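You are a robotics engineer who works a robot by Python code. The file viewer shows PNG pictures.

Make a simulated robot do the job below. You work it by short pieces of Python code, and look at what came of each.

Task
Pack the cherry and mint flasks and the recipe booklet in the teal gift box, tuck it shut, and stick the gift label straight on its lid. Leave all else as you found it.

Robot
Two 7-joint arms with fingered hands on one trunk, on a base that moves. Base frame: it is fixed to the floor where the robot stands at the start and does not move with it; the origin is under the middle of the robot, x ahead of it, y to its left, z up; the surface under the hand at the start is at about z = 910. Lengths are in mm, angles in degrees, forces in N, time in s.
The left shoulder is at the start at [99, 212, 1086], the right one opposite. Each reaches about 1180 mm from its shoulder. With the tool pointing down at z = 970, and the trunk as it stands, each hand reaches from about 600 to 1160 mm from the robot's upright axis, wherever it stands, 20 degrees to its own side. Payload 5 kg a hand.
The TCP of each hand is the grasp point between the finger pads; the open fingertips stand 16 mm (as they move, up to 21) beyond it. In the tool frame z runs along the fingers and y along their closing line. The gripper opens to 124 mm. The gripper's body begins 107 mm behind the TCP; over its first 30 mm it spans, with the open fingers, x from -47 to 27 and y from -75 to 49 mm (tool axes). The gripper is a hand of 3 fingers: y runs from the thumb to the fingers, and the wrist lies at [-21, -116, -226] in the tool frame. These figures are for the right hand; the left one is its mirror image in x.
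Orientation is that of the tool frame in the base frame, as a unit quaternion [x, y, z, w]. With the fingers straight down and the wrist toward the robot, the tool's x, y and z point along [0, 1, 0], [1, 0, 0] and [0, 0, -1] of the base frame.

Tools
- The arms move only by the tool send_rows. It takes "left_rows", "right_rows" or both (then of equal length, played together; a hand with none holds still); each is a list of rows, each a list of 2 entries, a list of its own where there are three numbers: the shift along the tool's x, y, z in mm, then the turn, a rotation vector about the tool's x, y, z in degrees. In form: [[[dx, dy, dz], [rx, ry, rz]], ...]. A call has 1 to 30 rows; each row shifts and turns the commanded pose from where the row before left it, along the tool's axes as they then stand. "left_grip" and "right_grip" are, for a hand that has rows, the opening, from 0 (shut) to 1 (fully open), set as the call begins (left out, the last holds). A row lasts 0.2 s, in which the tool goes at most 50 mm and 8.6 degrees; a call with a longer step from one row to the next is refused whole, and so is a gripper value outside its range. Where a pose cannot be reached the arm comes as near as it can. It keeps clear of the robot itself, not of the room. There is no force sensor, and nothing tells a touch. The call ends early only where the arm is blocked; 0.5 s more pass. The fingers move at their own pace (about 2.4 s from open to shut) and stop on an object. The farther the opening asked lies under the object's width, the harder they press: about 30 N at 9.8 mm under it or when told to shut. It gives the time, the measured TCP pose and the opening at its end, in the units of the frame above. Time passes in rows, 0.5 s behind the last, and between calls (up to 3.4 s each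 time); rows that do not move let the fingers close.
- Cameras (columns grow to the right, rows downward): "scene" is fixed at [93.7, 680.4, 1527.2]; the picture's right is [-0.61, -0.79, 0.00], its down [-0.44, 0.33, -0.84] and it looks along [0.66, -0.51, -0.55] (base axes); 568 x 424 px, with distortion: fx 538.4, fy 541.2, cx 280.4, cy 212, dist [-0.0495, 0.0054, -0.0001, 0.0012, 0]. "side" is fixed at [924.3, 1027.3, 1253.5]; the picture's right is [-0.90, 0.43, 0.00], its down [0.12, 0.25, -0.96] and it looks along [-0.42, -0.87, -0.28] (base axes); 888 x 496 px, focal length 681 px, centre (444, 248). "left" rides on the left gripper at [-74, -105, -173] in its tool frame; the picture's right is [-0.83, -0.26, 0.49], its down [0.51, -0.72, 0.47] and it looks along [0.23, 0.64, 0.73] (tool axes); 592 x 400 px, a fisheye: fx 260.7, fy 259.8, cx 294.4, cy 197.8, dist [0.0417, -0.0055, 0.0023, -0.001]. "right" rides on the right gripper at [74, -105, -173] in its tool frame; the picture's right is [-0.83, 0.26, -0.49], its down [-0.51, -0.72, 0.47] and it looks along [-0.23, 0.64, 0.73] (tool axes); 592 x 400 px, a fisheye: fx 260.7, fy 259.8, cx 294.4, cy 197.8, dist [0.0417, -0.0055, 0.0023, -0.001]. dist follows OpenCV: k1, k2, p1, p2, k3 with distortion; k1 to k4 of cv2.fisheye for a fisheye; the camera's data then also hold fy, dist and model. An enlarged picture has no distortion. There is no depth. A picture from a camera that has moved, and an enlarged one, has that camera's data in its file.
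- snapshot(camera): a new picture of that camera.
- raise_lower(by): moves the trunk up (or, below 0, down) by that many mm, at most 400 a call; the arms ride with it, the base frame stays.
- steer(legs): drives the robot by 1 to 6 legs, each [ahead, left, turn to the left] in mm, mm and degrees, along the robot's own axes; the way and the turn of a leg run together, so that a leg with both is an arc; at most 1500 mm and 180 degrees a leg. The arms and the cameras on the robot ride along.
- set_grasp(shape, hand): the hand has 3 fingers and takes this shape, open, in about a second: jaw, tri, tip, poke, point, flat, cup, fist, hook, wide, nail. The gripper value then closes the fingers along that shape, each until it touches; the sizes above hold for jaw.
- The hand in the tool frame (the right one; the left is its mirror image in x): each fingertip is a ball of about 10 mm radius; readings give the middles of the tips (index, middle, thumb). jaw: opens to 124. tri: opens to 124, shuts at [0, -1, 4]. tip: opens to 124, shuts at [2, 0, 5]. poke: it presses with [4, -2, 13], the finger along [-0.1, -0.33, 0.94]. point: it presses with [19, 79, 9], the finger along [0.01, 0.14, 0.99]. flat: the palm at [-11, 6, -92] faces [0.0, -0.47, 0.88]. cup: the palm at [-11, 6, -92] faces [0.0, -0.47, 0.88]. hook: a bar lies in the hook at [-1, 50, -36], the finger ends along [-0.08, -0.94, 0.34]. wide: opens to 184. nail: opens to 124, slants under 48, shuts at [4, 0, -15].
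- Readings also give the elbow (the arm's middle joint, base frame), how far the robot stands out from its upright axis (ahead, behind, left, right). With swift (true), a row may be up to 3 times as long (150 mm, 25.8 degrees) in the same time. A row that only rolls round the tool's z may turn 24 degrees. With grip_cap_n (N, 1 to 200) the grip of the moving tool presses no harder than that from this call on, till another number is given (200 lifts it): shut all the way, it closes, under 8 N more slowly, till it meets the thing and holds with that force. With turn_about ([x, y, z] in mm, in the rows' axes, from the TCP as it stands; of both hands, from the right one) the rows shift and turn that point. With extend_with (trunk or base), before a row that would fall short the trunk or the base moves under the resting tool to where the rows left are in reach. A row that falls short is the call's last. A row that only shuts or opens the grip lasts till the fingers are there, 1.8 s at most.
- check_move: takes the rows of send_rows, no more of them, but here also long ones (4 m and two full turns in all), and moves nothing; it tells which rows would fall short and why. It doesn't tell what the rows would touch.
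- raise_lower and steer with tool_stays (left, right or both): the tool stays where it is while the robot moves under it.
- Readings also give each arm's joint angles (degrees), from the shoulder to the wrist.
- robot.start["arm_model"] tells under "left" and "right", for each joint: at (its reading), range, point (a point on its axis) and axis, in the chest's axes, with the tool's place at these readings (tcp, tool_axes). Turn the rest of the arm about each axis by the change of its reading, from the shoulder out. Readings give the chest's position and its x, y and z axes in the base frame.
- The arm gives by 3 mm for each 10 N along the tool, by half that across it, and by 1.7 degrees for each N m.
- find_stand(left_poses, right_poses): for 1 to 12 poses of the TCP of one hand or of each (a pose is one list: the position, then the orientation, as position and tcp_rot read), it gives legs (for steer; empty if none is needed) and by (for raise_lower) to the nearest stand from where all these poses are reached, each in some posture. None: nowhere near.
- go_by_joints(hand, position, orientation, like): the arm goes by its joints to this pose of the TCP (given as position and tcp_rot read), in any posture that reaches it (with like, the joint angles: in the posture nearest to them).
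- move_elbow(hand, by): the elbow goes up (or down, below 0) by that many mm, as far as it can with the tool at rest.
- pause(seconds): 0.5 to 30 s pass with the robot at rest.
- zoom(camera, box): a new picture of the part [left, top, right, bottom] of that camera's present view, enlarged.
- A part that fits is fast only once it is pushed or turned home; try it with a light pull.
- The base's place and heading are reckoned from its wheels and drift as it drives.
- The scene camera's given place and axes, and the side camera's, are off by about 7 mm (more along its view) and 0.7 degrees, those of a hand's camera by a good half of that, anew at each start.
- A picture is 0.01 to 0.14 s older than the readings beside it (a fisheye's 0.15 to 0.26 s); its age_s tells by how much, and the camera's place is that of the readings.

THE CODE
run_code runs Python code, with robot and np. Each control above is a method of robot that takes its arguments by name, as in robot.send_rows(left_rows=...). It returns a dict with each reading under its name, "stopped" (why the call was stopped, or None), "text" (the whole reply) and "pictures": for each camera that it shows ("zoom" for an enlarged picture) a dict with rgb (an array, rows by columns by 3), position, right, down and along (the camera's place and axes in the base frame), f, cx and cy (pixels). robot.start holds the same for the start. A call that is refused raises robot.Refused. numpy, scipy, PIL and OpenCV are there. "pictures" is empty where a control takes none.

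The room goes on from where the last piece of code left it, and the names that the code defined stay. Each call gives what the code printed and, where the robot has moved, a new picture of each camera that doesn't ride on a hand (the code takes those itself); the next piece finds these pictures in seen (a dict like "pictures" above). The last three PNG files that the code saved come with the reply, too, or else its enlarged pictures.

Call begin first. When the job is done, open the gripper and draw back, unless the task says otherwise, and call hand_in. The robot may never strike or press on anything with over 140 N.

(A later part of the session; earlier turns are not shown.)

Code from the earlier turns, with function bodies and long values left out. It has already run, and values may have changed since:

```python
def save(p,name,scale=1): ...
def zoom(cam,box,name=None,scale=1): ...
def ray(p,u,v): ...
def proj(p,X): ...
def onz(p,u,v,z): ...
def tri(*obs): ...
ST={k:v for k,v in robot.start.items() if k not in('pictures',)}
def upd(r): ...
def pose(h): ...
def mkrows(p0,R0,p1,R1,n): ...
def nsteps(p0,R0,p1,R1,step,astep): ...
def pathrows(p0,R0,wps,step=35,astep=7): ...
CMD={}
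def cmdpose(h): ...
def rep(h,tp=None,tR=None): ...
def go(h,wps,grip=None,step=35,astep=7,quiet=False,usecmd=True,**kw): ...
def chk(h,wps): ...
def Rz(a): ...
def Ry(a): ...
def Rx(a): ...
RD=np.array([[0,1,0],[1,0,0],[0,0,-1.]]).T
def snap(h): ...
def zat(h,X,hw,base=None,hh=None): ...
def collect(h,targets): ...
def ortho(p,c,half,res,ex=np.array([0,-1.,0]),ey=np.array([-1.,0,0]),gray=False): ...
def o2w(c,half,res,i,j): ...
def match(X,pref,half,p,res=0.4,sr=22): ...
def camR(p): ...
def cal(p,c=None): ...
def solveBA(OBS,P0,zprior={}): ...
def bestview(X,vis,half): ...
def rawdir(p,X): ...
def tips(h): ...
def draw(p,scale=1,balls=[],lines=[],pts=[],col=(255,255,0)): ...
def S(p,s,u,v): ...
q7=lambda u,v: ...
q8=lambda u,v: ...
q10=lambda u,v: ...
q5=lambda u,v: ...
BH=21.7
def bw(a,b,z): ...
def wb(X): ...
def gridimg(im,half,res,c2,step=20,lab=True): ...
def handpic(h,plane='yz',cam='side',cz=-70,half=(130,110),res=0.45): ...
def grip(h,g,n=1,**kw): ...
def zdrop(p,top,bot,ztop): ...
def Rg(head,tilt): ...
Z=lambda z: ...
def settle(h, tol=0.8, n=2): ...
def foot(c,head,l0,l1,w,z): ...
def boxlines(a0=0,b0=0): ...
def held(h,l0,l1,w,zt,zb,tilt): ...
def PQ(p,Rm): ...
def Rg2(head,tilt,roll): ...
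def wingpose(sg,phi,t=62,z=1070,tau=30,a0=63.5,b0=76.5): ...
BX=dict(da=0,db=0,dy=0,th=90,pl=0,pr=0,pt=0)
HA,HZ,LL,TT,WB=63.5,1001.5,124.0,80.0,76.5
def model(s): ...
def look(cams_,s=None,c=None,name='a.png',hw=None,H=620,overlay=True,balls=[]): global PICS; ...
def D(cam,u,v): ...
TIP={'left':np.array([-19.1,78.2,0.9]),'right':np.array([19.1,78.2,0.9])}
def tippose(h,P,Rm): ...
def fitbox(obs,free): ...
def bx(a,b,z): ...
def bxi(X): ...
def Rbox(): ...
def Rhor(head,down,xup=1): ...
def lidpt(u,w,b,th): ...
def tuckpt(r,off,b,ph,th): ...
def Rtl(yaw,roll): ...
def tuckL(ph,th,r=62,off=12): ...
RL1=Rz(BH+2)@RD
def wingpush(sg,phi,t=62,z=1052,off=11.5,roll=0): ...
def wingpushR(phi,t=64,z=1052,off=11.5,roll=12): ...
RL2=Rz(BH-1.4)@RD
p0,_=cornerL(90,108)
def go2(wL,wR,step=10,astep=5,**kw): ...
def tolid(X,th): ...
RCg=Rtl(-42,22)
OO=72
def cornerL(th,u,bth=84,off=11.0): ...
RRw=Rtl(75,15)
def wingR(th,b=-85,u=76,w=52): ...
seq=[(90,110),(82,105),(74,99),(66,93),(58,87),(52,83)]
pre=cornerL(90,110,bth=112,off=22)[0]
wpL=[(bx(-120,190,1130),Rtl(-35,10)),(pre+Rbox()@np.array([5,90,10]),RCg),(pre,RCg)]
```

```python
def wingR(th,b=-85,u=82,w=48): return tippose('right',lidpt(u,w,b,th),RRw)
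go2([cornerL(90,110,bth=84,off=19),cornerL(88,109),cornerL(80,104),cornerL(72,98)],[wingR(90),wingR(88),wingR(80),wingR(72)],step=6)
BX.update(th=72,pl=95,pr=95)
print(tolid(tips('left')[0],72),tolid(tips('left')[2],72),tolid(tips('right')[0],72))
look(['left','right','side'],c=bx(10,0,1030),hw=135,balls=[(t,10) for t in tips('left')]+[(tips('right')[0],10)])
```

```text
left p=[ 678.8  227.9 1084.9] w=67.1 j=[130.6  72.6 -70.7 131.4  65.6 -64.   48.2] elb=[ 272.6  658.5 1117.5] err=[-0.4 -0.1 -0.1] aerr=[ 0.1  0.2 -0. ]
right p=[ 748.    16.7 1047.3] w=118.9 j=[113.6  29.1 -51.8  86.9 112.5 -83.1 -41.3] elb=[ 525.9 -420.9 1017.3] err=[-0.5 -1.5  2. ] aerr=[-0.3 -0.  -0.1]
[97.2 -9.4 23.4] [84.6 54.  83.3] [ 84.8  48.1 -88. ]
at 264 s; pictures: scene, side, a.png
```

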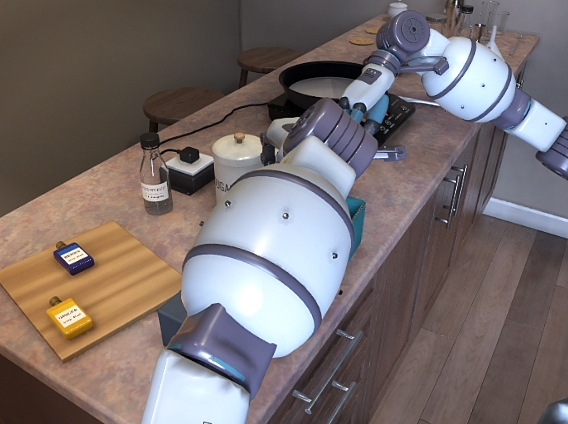

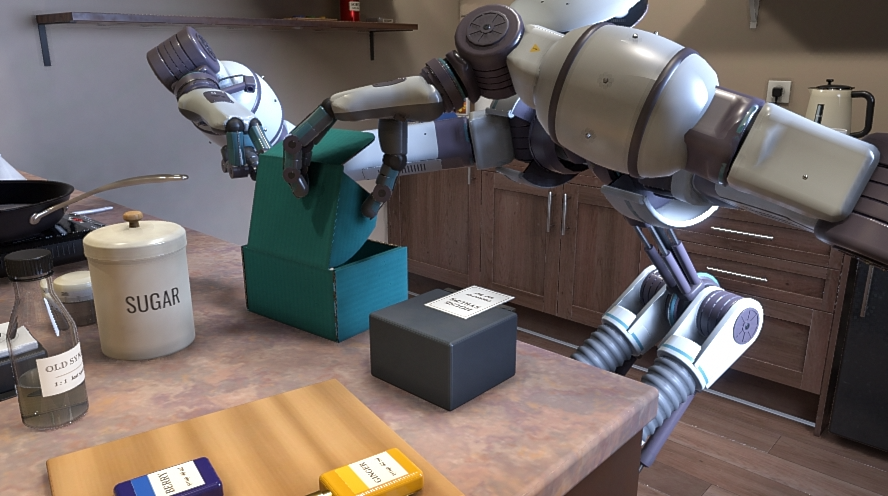

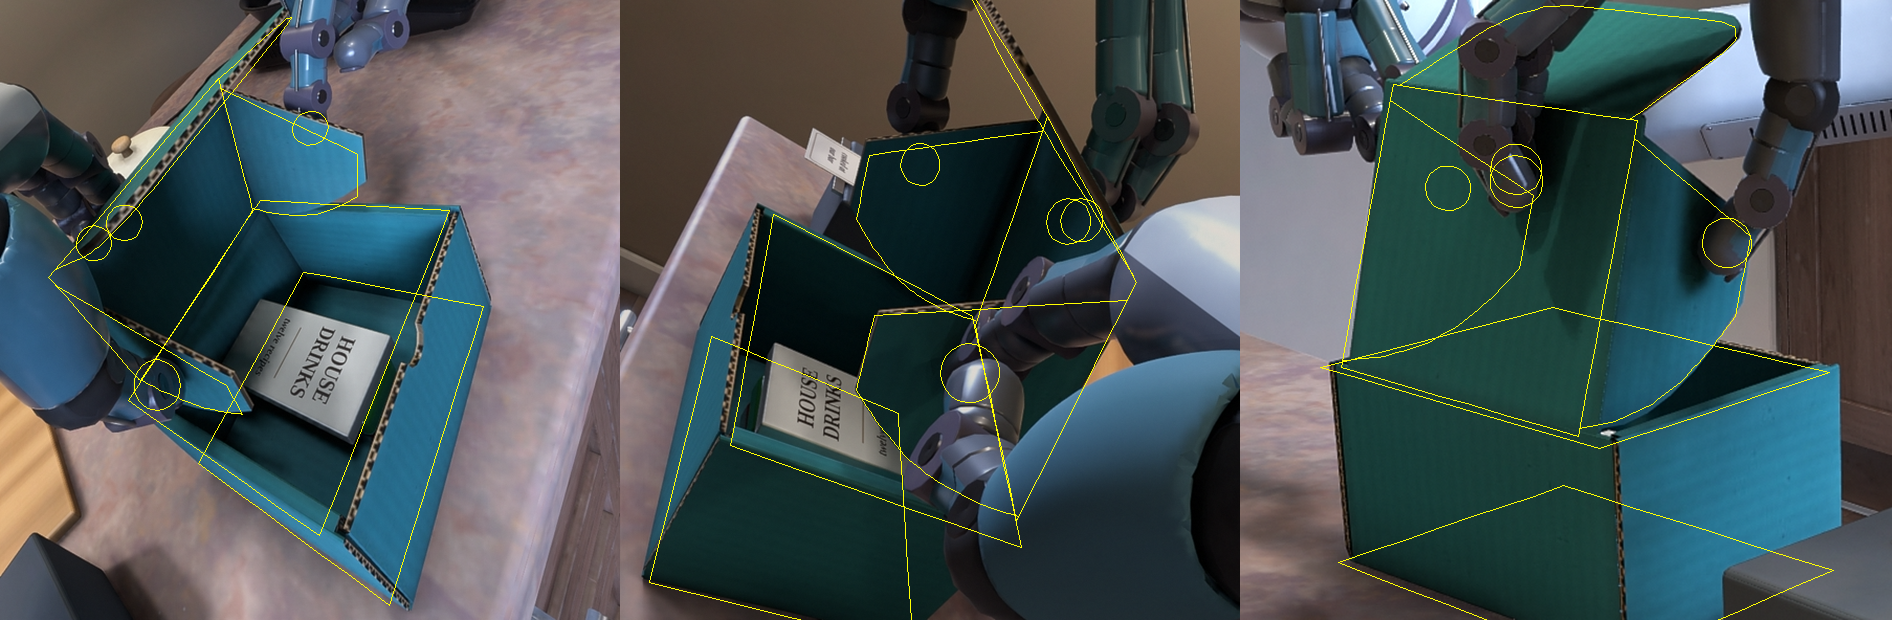

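```python
fitbox([('BLt',D('side',1618,442)),('BRt',D('side',1331,364)),('FLt',D('side',1839,368)),('BRb',D('side',1350,556)),
        ('lidL',D('side',1645,120)),('lidR',D('side',1386,84)),('wLu',D('right',862,139)),('wLu',D('left',236,374)),('wLd',D('left',250,409)),
        ('FRt',D('left',461,206)),('FRb',D('left',490,303)),('FLb',D('left',408,608)),('FLt',D('left',337,543)),('wRu',D('left',363,134)),('wRd',D('left',366,180)),
        ('FRt',D('right',718,434)),('FLt',D('right',758,205)),('wRu',D('right',878,311)),('wRd',D('right',857,388))],['da','db','dy','th','pl','pr'])
th=BX['th'];print(tolid(tips('left')[0],th),tolid(tips('left')[2],th),tolid(tips('right')[0],th))
```

```text
{'da': -0.2, 'db': 3.5, 'dy': 4.4, 'th': 75.2, 'pl': 96.1, 'pr': 90.4, 'pt': 50.8} [0.5 0.5 0.4 1.7 2.4 2.4 2.1 1.6 0.6 1.  1.8 2.4 1.9 1.  0.5 3.8 1.6 0.9 1.4]
[ 95.7 -11.1  22.7] [79.2 50.2 83.9] [ 80.7  48.1 -87.5]
at 264 s; pictures: none, as the robot has not moved
```

```python
CMD.clear()
go2([cornerL(73,95,bth=85),cornerL(65,88,bth=85),cornerL(56,82,bth=85)],[wingR(73,b=-84),wingR(65,b=-84,u=83),wingR(56,b=-84,u=85,w=46)],step=5)
BX.update(th=58)
look(['left','right','side'],c=bx(0,0,1020),hw=135,balls=[(t,10) for t in tips('left')]+[(tips('right')[0],10)])
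```

```text
left p=[ 656.2  218.  1062.1] w=67.3 j=[132.5  74.2 -74.1 135.7  63.1 -63.4  52.2] elb=[ 262.1  663.9 1110.2] err=[-1.1  0.2 -0.5] aerr=[-0.   0.2  0. ]
right p=[ 730.4    9.9 1028.2] w=118.9 j=[112.1  31.7 -52.4  91.1 113.4 -80.8 -40.8] elb=[ 513.7 -440.5 1001.4] err=[-0.3 -0.2  1.3] aerr=[0.3 0.  0. ]
at 267 s; pictures: scene, side, a.png
```

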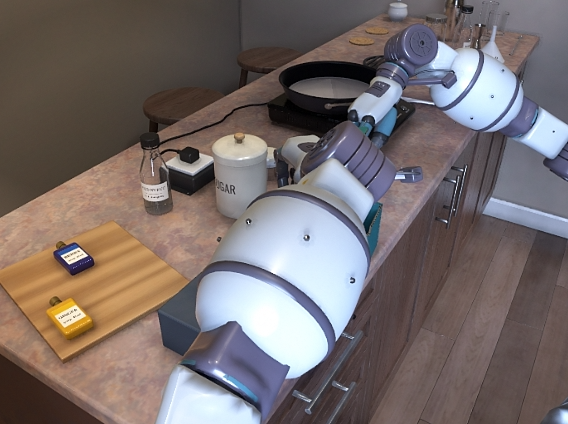

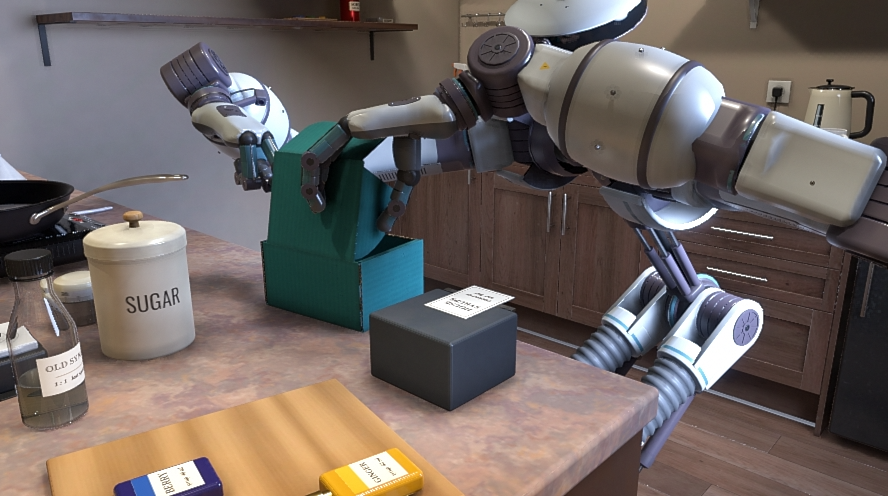

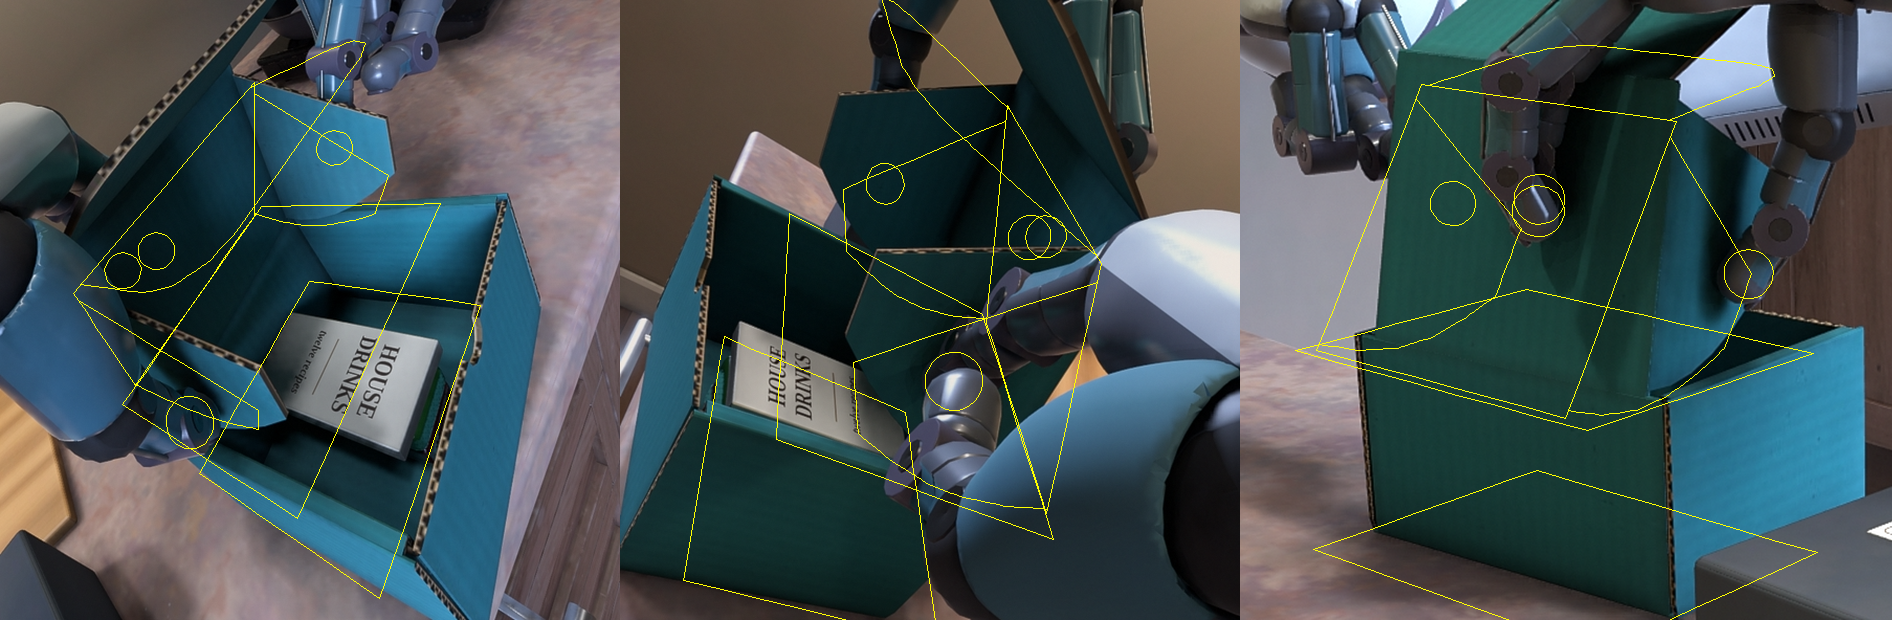

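```python
fitbox([('BLt',D('side',1669,401)),('BRt',D('side',1355,336)),('FLt',D('side',1865,329)),('BRb',D('side',1373,525)),
        ('lidL',D('side',1678,82)),('lidR',D('side',1405,50)),('wLu',D('right',838,94)),('wLu',D('left',259,368)),('wLd',D('left',285,419)),
        ('FRt',D('left',508,195)),('FRb',D('left',540,301)),('FLt',D('left',412,562)),('wRu',D('left',388,119)),('wRd',D('left',395,170)),
        ('FRt',D('right',692,408)),('FLt',D('right',715,178)),('wRu',D('right',876,250)),('wRd',D('right',847,337))],['da','db','dy','th','pl','pr'])
print(np.array([wb(x) for x in model(BX)['bot']]))
CMD.clear()
pL_,_=pose('left');pR_,_=pose('right')
go2([(pL_+Rbox()@np.array([16,0,4]),RCg),(pL_+Rbox()@np.array([30,35,15]),RCg),(pL_+Rbox()@np.array([35,130,35]),RCg)],
    [(pR_+Rbox()@np.array([10,0,4]),RRw),(pR_+Rbox()@np.array([10,-30,10]),RRw),(pR_+Rbox()@np.array([-10,-70,30]),RRw)],step=12)
BX.update(th=88,pl=75,pr=82)
look(['left','right','side'],c=bx(0,0,1030),hw=150)
```

```text
{'da': -36.1, 'db': -1.3, 'dy': 7.9, 'th': 78.1, 'pl': 93.6, 'pr': 95.4, 'pt': 50.8} [1.3 0.8 0.5 2.2 1.1 0.6 0.3 0.8 0.8 0.3 2.7 1.4 1.  1.  4.2 1.  0.9 1.3]
[[ -89.2  -99.   908.5]
 [  40.6  -81.   908.5]
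 [  15.9   96.8  908.5]
 [-113.8   78.8  908.5]
 [ -89.2  -99.   908.5]]
left p=[ 622.6  348.4 1098.9] w=70.7 j=[131.6  90.2 -68.2 131.5  80.9 -57.4  31. ] elb=[ 130.8  692.8 1099.9] err=[0.2 0.1 1.8] aerr=[-0.   0.2  0. ]
right p=[ 757.1  -55.  1058.8] w=0.1 j=[114.3  33.9 -50.1  85.3 116.1 -87.2 -45.1] elb=[ 506.7 -454.8 1022.8] err=[0.8 0.9 0.6] aerr=[-0.3 -0.  -0.1]
at 271 s; pictures: scene, side, a.png
```

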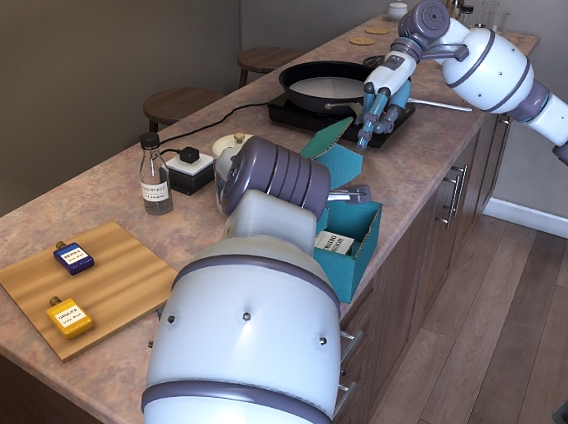

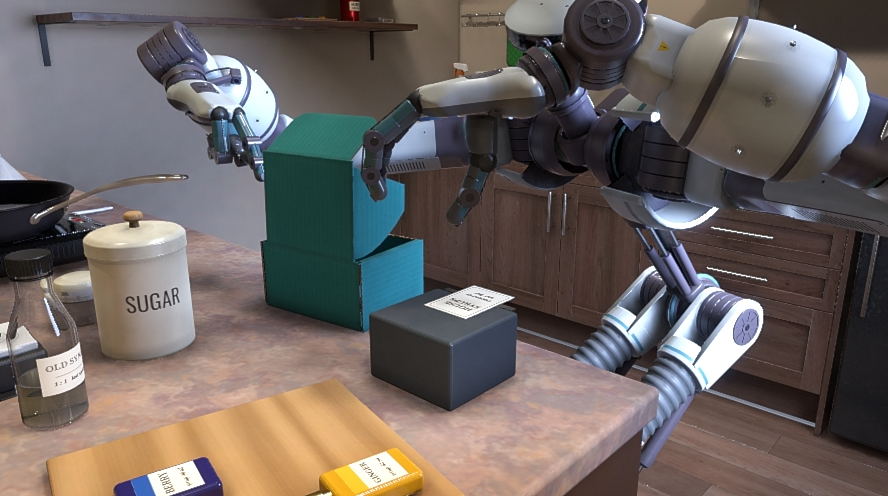

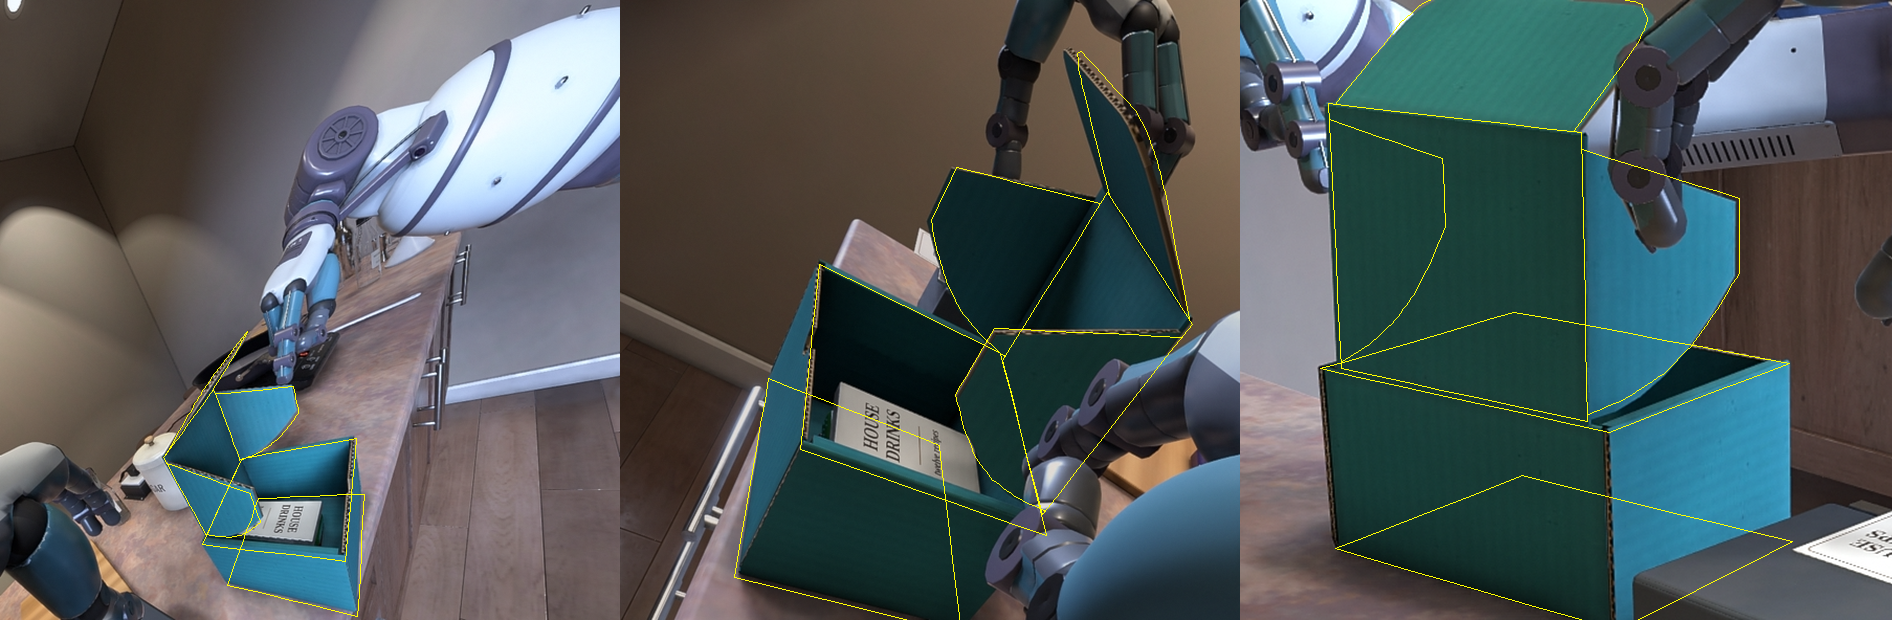

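```python
CMD.clear()
go('left',[(pose('left')[0]+np.array([20,40,20]),RCg)])
RW=Rbox()@RD
go('right',[(bx(-110,-200,1110),Rbox()@Rz(35)@RD)],step=30)
upd(robot.set_grasp(shape='jaw',hand='right'))
grip('right',0.27,n=5)
wp=[(bx(-110,-50,1090),RW),(bx(-64.5,-35,1030),RW)]
r=chk('right',wp+[(bx(-64.5,-35,983),RW),(bw(-56,-35,983),Rz(BH-4)@RD)])
if 'every row' in r['text']:
    go('right',wp,step=25)
    upd(robot.pause(seconds=0.5));print(bxi(pose('right')[0]))
    CMD.pop('right')
    go('right',[(bx(-64.5,-35,983),RW)],step=12)
    grip('right',0.0,n=6,grip_cap_n=22)
    RW1=Rz(BH-4)@RD
    go('right',[(bw(-56,-36,983),RW1)],step=4,astep=2)
    upd(robot.pause(seconds=0.5))
    BX.update(da=8,db=0,dy=0)
    look(['right','scene','side'],c=bx(0,0,1030),hw=150)
```

```text
left p=[ 641.   389.1 1117.8] w=70.7 j=[131.1  90.8 -66.7 125.6  85.7 -56.8  23.1] elb=[ 121.8  690.5 1103.1] err=[-1.6  0.7 -1.1] aerr=[-0.1 -0.4 -0.3]
right p=[ 654.2  -82.4 1108.2] w=0.1 j=[125.7  45.7 -56.4 111.  100.3 -83.8   3.2] elb=[ 457.6 -531.3 1099.3] err=[ 0.7 -3.1 -1.8] aerr=[ 0.2 -0.3  0.4]
right w 33.4 [[9.2, 25.9, 4.5], [-15.5, 26.2, 5.0], [-0.2, -28.1, 3.2]] None
every row is in reach
right fingertips at the last pose, as now bent (base frame): [[665.0, 126.0, 978.0], [672.0, 104.0, 978.0], [616.0, 101.0, 980.0]]
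right p=[ 610.2   85.1 1026.1] w=33.5 j=[130.1  29.3 -71.7 123.   70.9 -88.2  62.3] elb=[ 529.4 -413.6 1129.3] err=[-1.3 -1.6 -3.9] aerr=[0.2 0.  0.3]
[ -66.1  -35.7 1026. ]
right p=[611.   86.7 985.9] w=33.5 j=[126.8  29.7 -73.7 124.5  66.6 -86.8  63.1] elb=[ 527.9 -419.4 1103.6] err=[-0.5  0.   2.9] aerr=[ 0.1 -0.1  0.3]
right w 0.2 [[5.9, 5.2, 4.9], [-14.8, 6.3, 5.4], [-1.0, -11.2, 2.9]] None
right p=[643.9 109.9 987.8] w=0.2 j=[128.6  24.6 -75.8 119.   63.3 -92.2  73.2] elb=[ 547.3 -378.7 1117.4] err=[-0.8  0.6  4.8] aerr=[ 0.4 -0.   0.3]
at 287 s; pictures: scene, side, a.png
```

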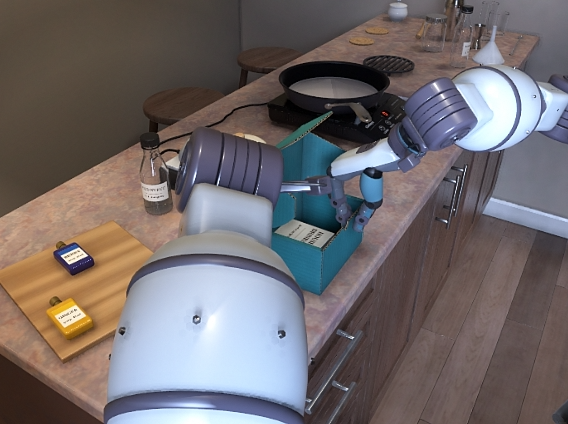

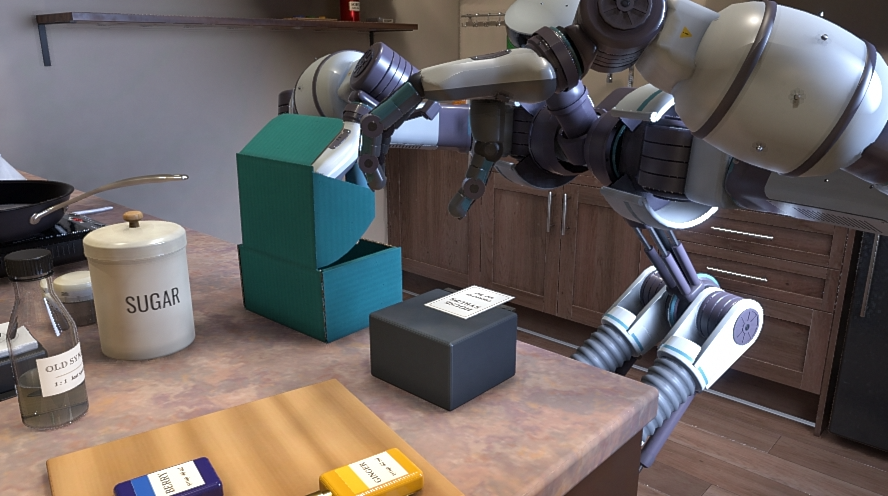

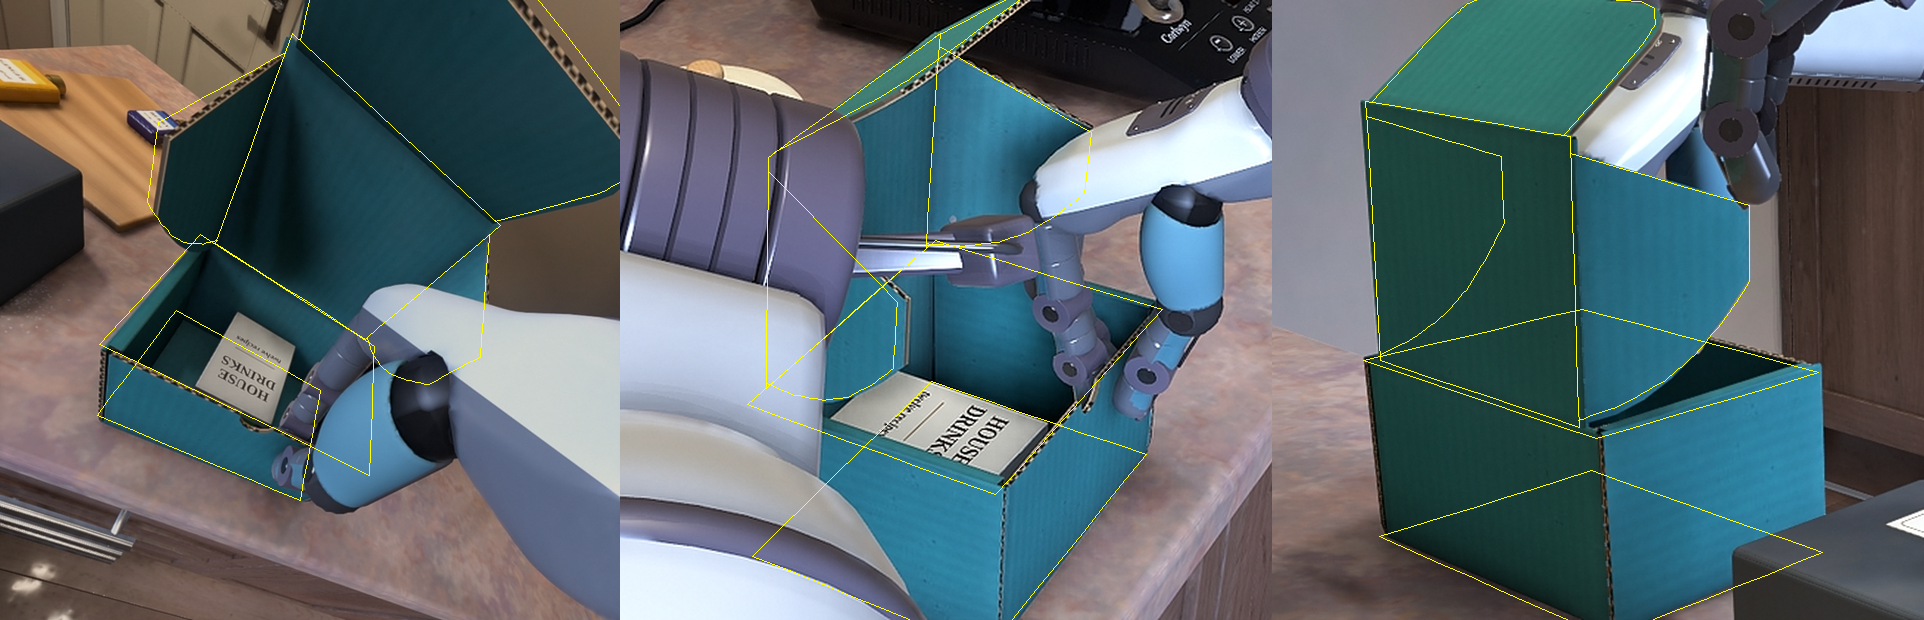

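```python
go('right',[(bw(-56,-36,980.5),RW1)],step=3)
grip('right',0.25,n=4)
CMD.pop('right')
go('right',[(bw(-58,-36,1040),RW1),(bw(-120,-70,1090),Rz(BH+10)@RD),(bw(-70,-230,1090),Rz(BH+60)@RD)],step=25)
upd(robot.set_grasp(shape='point',hand='right'));print(ST['right_fingertips'])
RRim=Rtl(72,-8)
wp=[tippose('right',bx(10,-125,1045),RRim)]
r=chk('right',wp+[tippose('right',bx(10,-86,1005),RRim)])
if 'every row' in r['text']:
    go('right',wp,step=20)
upd(robot.pause(seconds=0.5))
BX.update(da=6,db=0,dy=0)
look(['left','right','side'],c=bx(0,0,1010),hw=140)
```

```text
right p=[644.1 110.  984.1] w=0.2 j=[128.4  24.6 -75.9 119.2  63.  -92.1  73.3] elb=[ 550.2 -379.  1114.4] err=[-0.6  0.7  3.6] aerr=[ 0.4 -0.   0.3]
right w 30.8 [[8.0, 25.9, 4.5], [-15.6, 25.0, 5.1], [0.5, -25.6, 3.2]] None
right p=[ 704.2  -76.  1089.5] w=31.1 j=[122.   39.8 -55.6  99.3 105.5 -87.3 -19. ] elb=[ 485.1 -494.3 1081.4] err=[ 0.8  0.1 -0.5] aerr=[ 0.   0.1 -0.1]
[[19.6, 82.3, -1.3], [-13.9, -9.3, -66.5], [24.6, 39.2, -31.1]]
every row is in reach
right fingertips at the last pose, as now bent (base frame): [[731.0, 95.0, 1006.0], [770.0, 17.0, 1083.0], [729.0, 56.0, 1041.0]]
right p=[ 768.3  -20.6 1053.8] w=0.0 j=[125.3  27.3 -61.9  83.3 103.4 -94.2 -34. ] elb=[ 538.3 -404.9 1094.9] err=[-2.1  1.3 -3. ] aerr=[-0.3  0.3  0.1]
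at 297 s; pictures: scene, side, a.png
```

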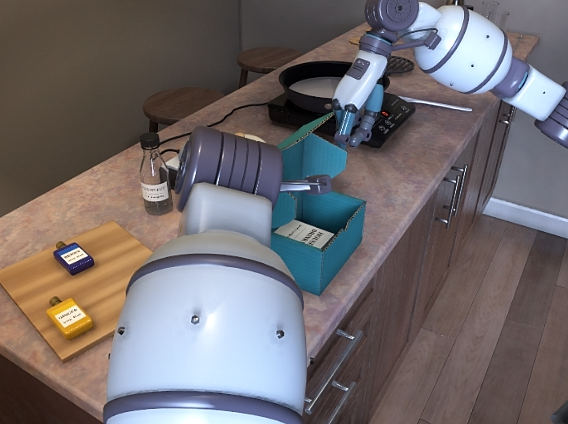

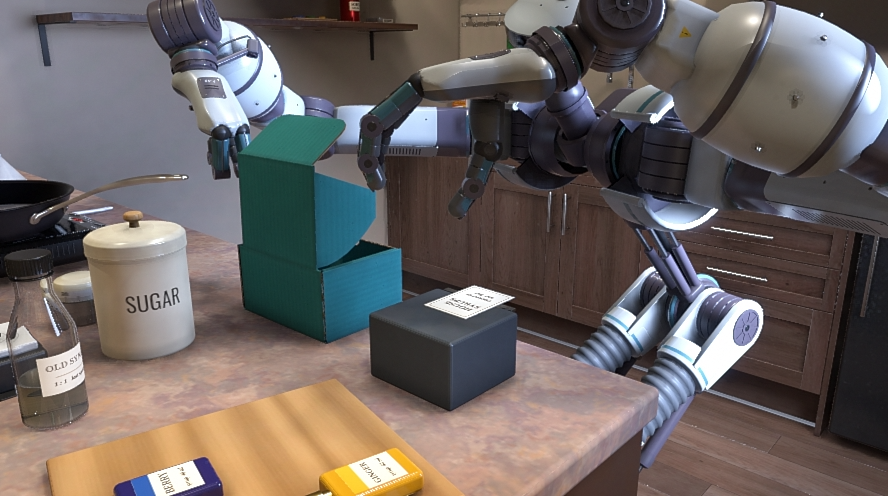

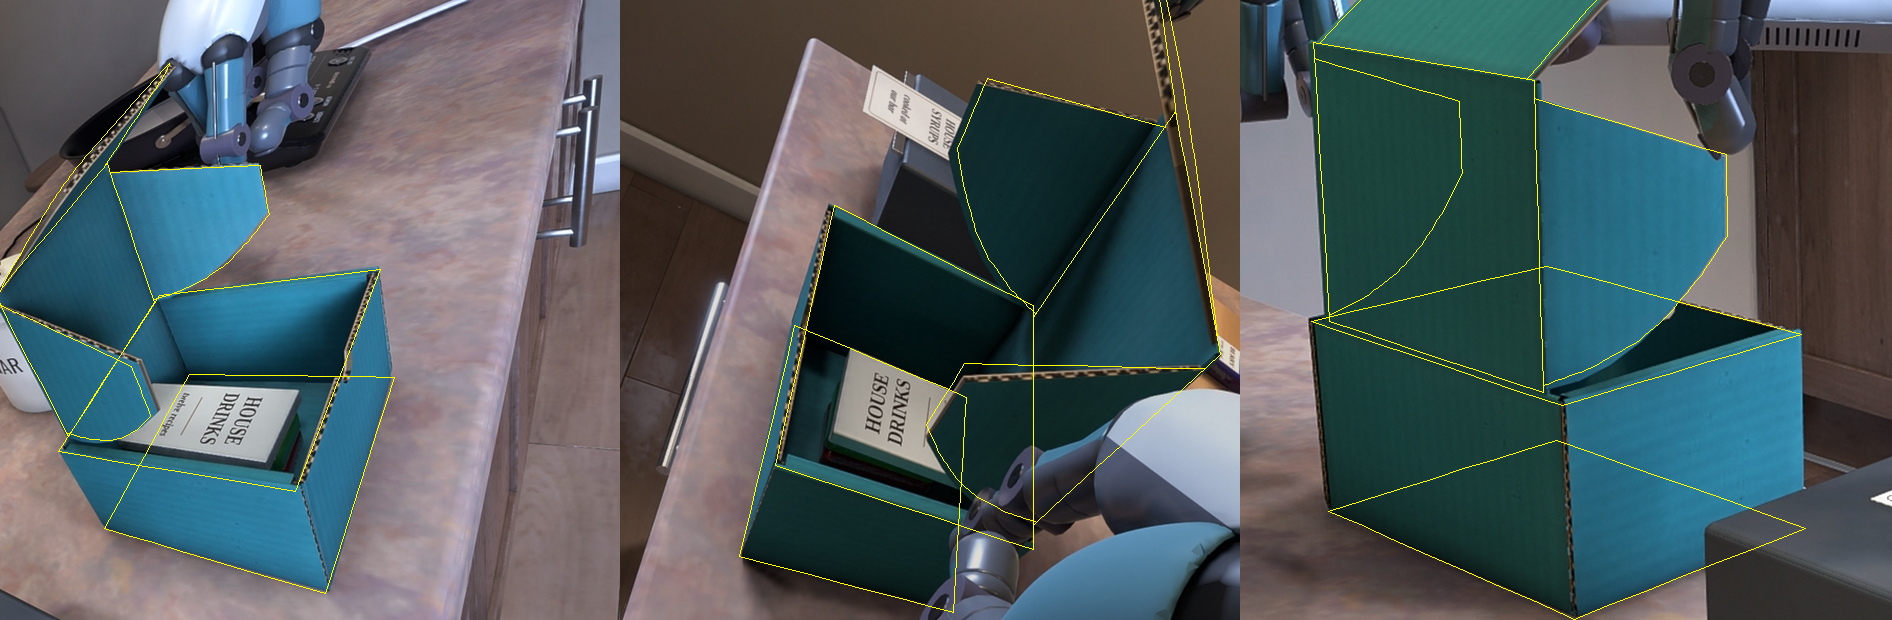

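```python
fitbox([('BLt',D('side',1564,402)),('BRt',D('side',1310,320)),('FLt',D('side',1802,333)),('BRb',D('side',1327,511)),('BLb',D('side',1577,616)),
        ('lidL',D('side',1539,81)),('lidR',D('side',1314,43)),('wLu',D('right',976,81)),('wLu',D('left',143,362)),('wLd',D('left',156,412)),
        ('FRt',D('left',380,270)),('FRb',D('left',392,379)),('FLt',D('left',303,489)),('FLb',D('left',329,592)),('BLt',D('left',62,443)),('wRu',D('left',261,166)),('wRd',D('left',270,213)),
        ('FRt',D('right',773,466)),('FRb',D('right',741,557)),('FLt',D('right',830,206)),('wRu',D('right',965,377)),('wRd',D('right',928,433))],['da','db','dy','th','pl','pr'])
CMD.pop('right')
TIP['right']=np.array([19.0,79.5,-1.3])
RRim=Rtl(72,-8)
go('right',[tippose('right',bx(10,-110,1022),RRim),tippose('right',bx(10,-87,1020),RRim)],step=10)
upd(robot.pause(seconds=0.5));print(bxi(tips('right')[0]),ST['right_fingertips'])
look(['left','right'],c=bx(10,-85,1010),hw=55,balls=[(tips('right')[0],10)],H=800)
```

```text
{'da': 5.5, 'db': -1.0, 'dy': 0.6, 'th': 87.3, 'pl': 76.9, 'pr': 80.2, 'pt': 50.8} [0.8 0.5 0.8 0.1 0.6 0.6 0.9 1.9 0.6 1.6 1.4 2.8 1.  0.1 5.8 1.6 0.7 1.3 1.2 0.6 1.6 1.2]
right p=[ 757.6    9.7 1032.9] w=118.8 j=[123.9  25.7 -63.   85.5 102.  -91.8 -31.9] elb=[ 545.2 -389.3 1082.6] err=[ 1.6 -0.9  3.1] aerr=[-0.3  0.1 -0.1]
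[  10.7  -90.3 1021.6] [[19.2, 78.0, 0.2], [-13.6, -9.5, -68.5], [23.3, 36.8, -32.4]]
at 299 s; pictures: scene, side, a.png
```

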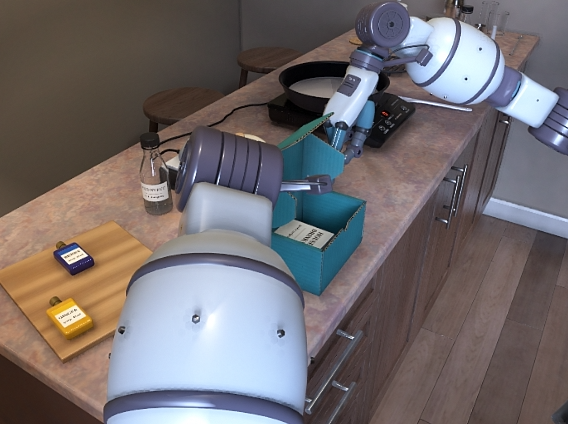

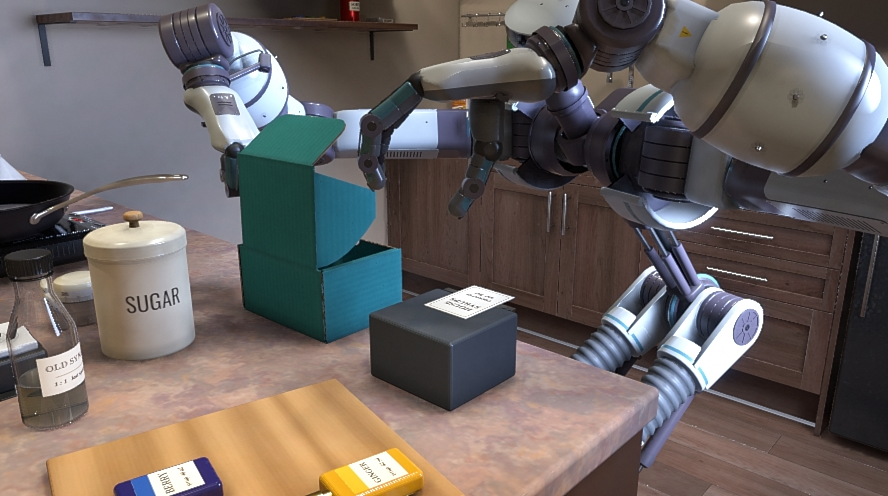

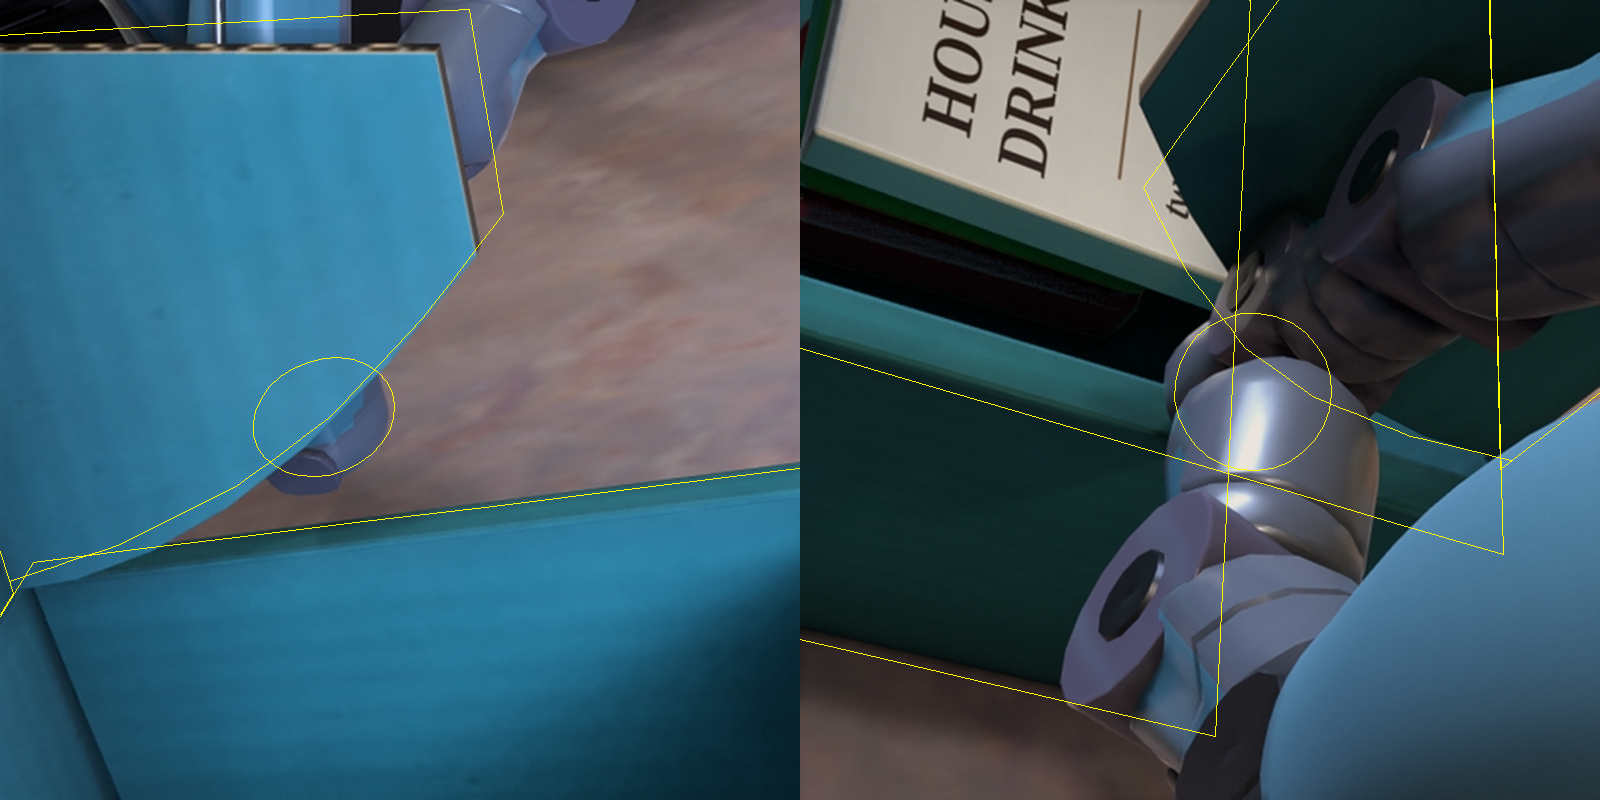

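```python
p,Rm=CMD['right'];e=bx(10,-88.3,1021.6)-tips('right')[0]
go('right',[(p+e,Rm)],step=4)
p,Rm=CMD['right']
for dz in(-6,-10,-13.5):
    go('right',[(p+Z(dz),Rm)],step=3);print(bxi(tips('right')[0]),ST['right_fingertips'][0])
look(['left','right'],c=bx(10,-85,1010),hw=55,balls=[(tips('right')[0],10)],H=800)
```

```text
right p=[ 756.6   12.5 1031.7] w=0.0 j=[123.9  25.6 -63.   85.6 101.9 -91.7 -31.7] elb=[ 544.3 -389.4 1083.7] err=[2.  0.3 1.9] aerr=[-0.1  0.1 -0.2]
right p=[ 755.9   12.2 1026.8] w=0.0 j=[123.4  25.7 -63.   85.8 101.6 -91.4 -31.9] elb=[ 542.2 -390.6 1078.9] err=[ 1.3 -0.   3. ] aerr=[-0.1  0.1 -0.2]
[  10.   -87.1 1015.6] [19.2, 78.0, 0.2]
right p=[ 757.2   11.8 1022.7] w=119.3 j=[122.9  25.9 -62.9  86.  101.6 -91.  -32. ] elb=[ 542.6 -389.9 1074.4] err=[ 2.6 -0.4  2.9] aerr=[ 0.2  0.1 -0.1]
[  11.8  -88.3 1012. ] [18.2, 77.9, 0.1]
right p=[ 756.9   11.2 1022. ] w=119.3 j=[122.5  26.1 -62.7  86.2 101.7 -90.7 -32.1] elb=[ 544.8 -393.3 1071.8] err=[ 2.3 -1.   5.7] aerr=[ 0.6  0.2 -0.2]
[  11.   -86.8 1013.6] [19.3, 79.3, -1.7]
at 302 s; pictures: scene, side, a.png
```

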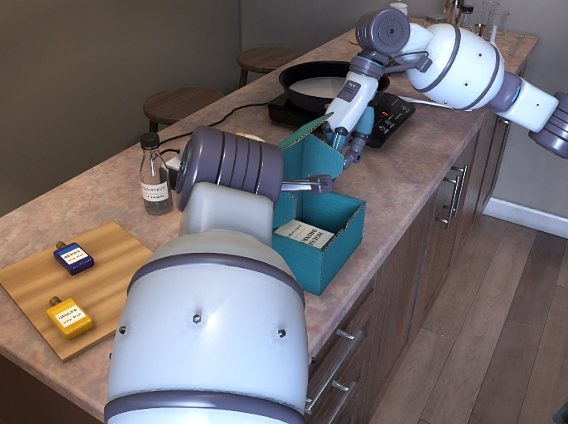

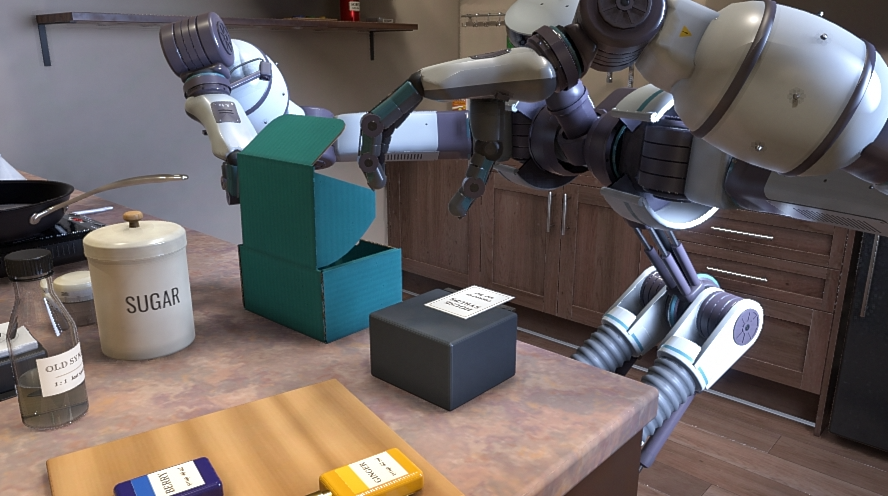

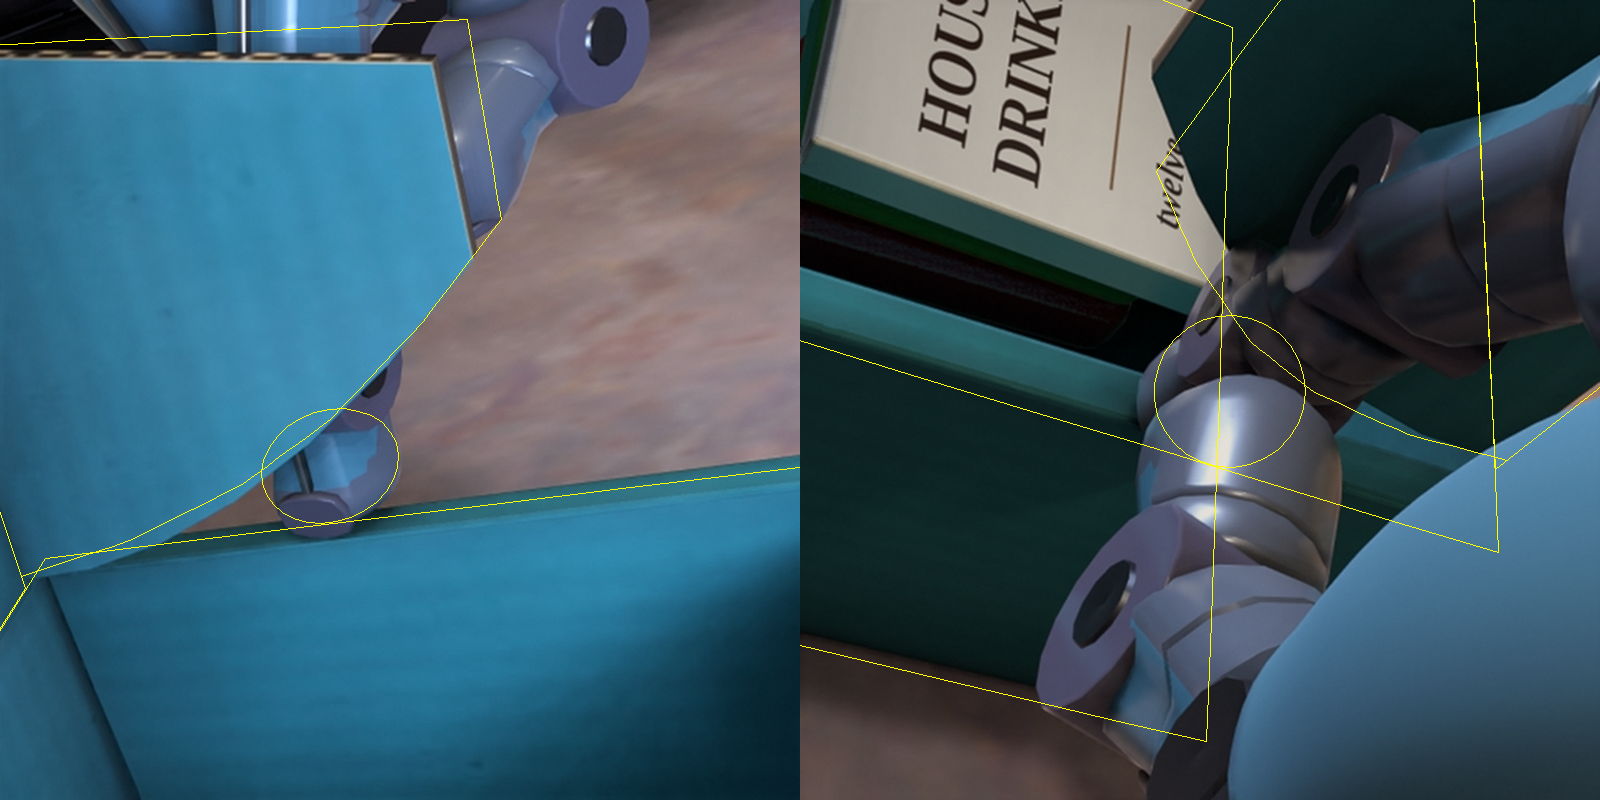

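```python
p,Rm=CMD['right']
go('right',[(p+Rbox()@np.array([0,-1.5,-2.5]),Rm)],step=3);print(bxi(tips('right')[0]),ST['right_fingertips'][0])
CMD.pop('left',None)
RCg=Rtl(-42,22)
go('left',[cornerL(88,110,bth=150,off=26),cornerL(88,110,bth=112,off=22)],step=20)
go('left',[cornerL(88,110,bth=85,off=19),cornerL(86,109,bth=85),cornerL(79,104,bth=85),cornerL(72,100,bth=85)],step=6)
BX.update(th=72,pl=94,pr=90)
print(tolid(tips('left')[0],72),tolid(tips('left')[2],72),bxi(tips('right')[0]))
look(['left','right','side'],c=bx(10,0,1030),hw=135,balls=[(t,10) for t in tips('left')]+[(tips('right')[0],10)])
```

```text
right p=[ 755.6   11.3 1020.6] w=0.0 j=[122.2  26.3 -62.4  86.2 101.8 -90.4 -32.3] elb=[ 540.3 -395.  1074.3] err=[0.5 0.4 6.8] aerr=[ 1.3  0.5 -0.1]
[   9.7  -86.1 1013.2] [19.3, 79.3, -1.7]
left p=[ 711.1  260.3 1097.8] w=70.7 j=[129.7  73.5 -70.3 125.   70.2 -59.5  38.9] elb=[ 263.3  660.9 1115.2] err=[ 3.9 -3.  -1.3] aerr=[ 0.1 -0.2  0.3]
left p=[ 685.8  222.9 1085.8] w=72.5 j=[128.4  71.8 -69.4 130.2  65.8 -62.2  45.9] elb=[ 279.   655.5 1112.6] err=[ 4.1 -0.8 -1.1] aerr=[-0.  -0.2  0.5]
[ 98.  -15.4  17.8] [83.6 53.  83.1] [   9.5  -88.9 1010.9]
at 308 s; pictures: scene, side, a.png
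```

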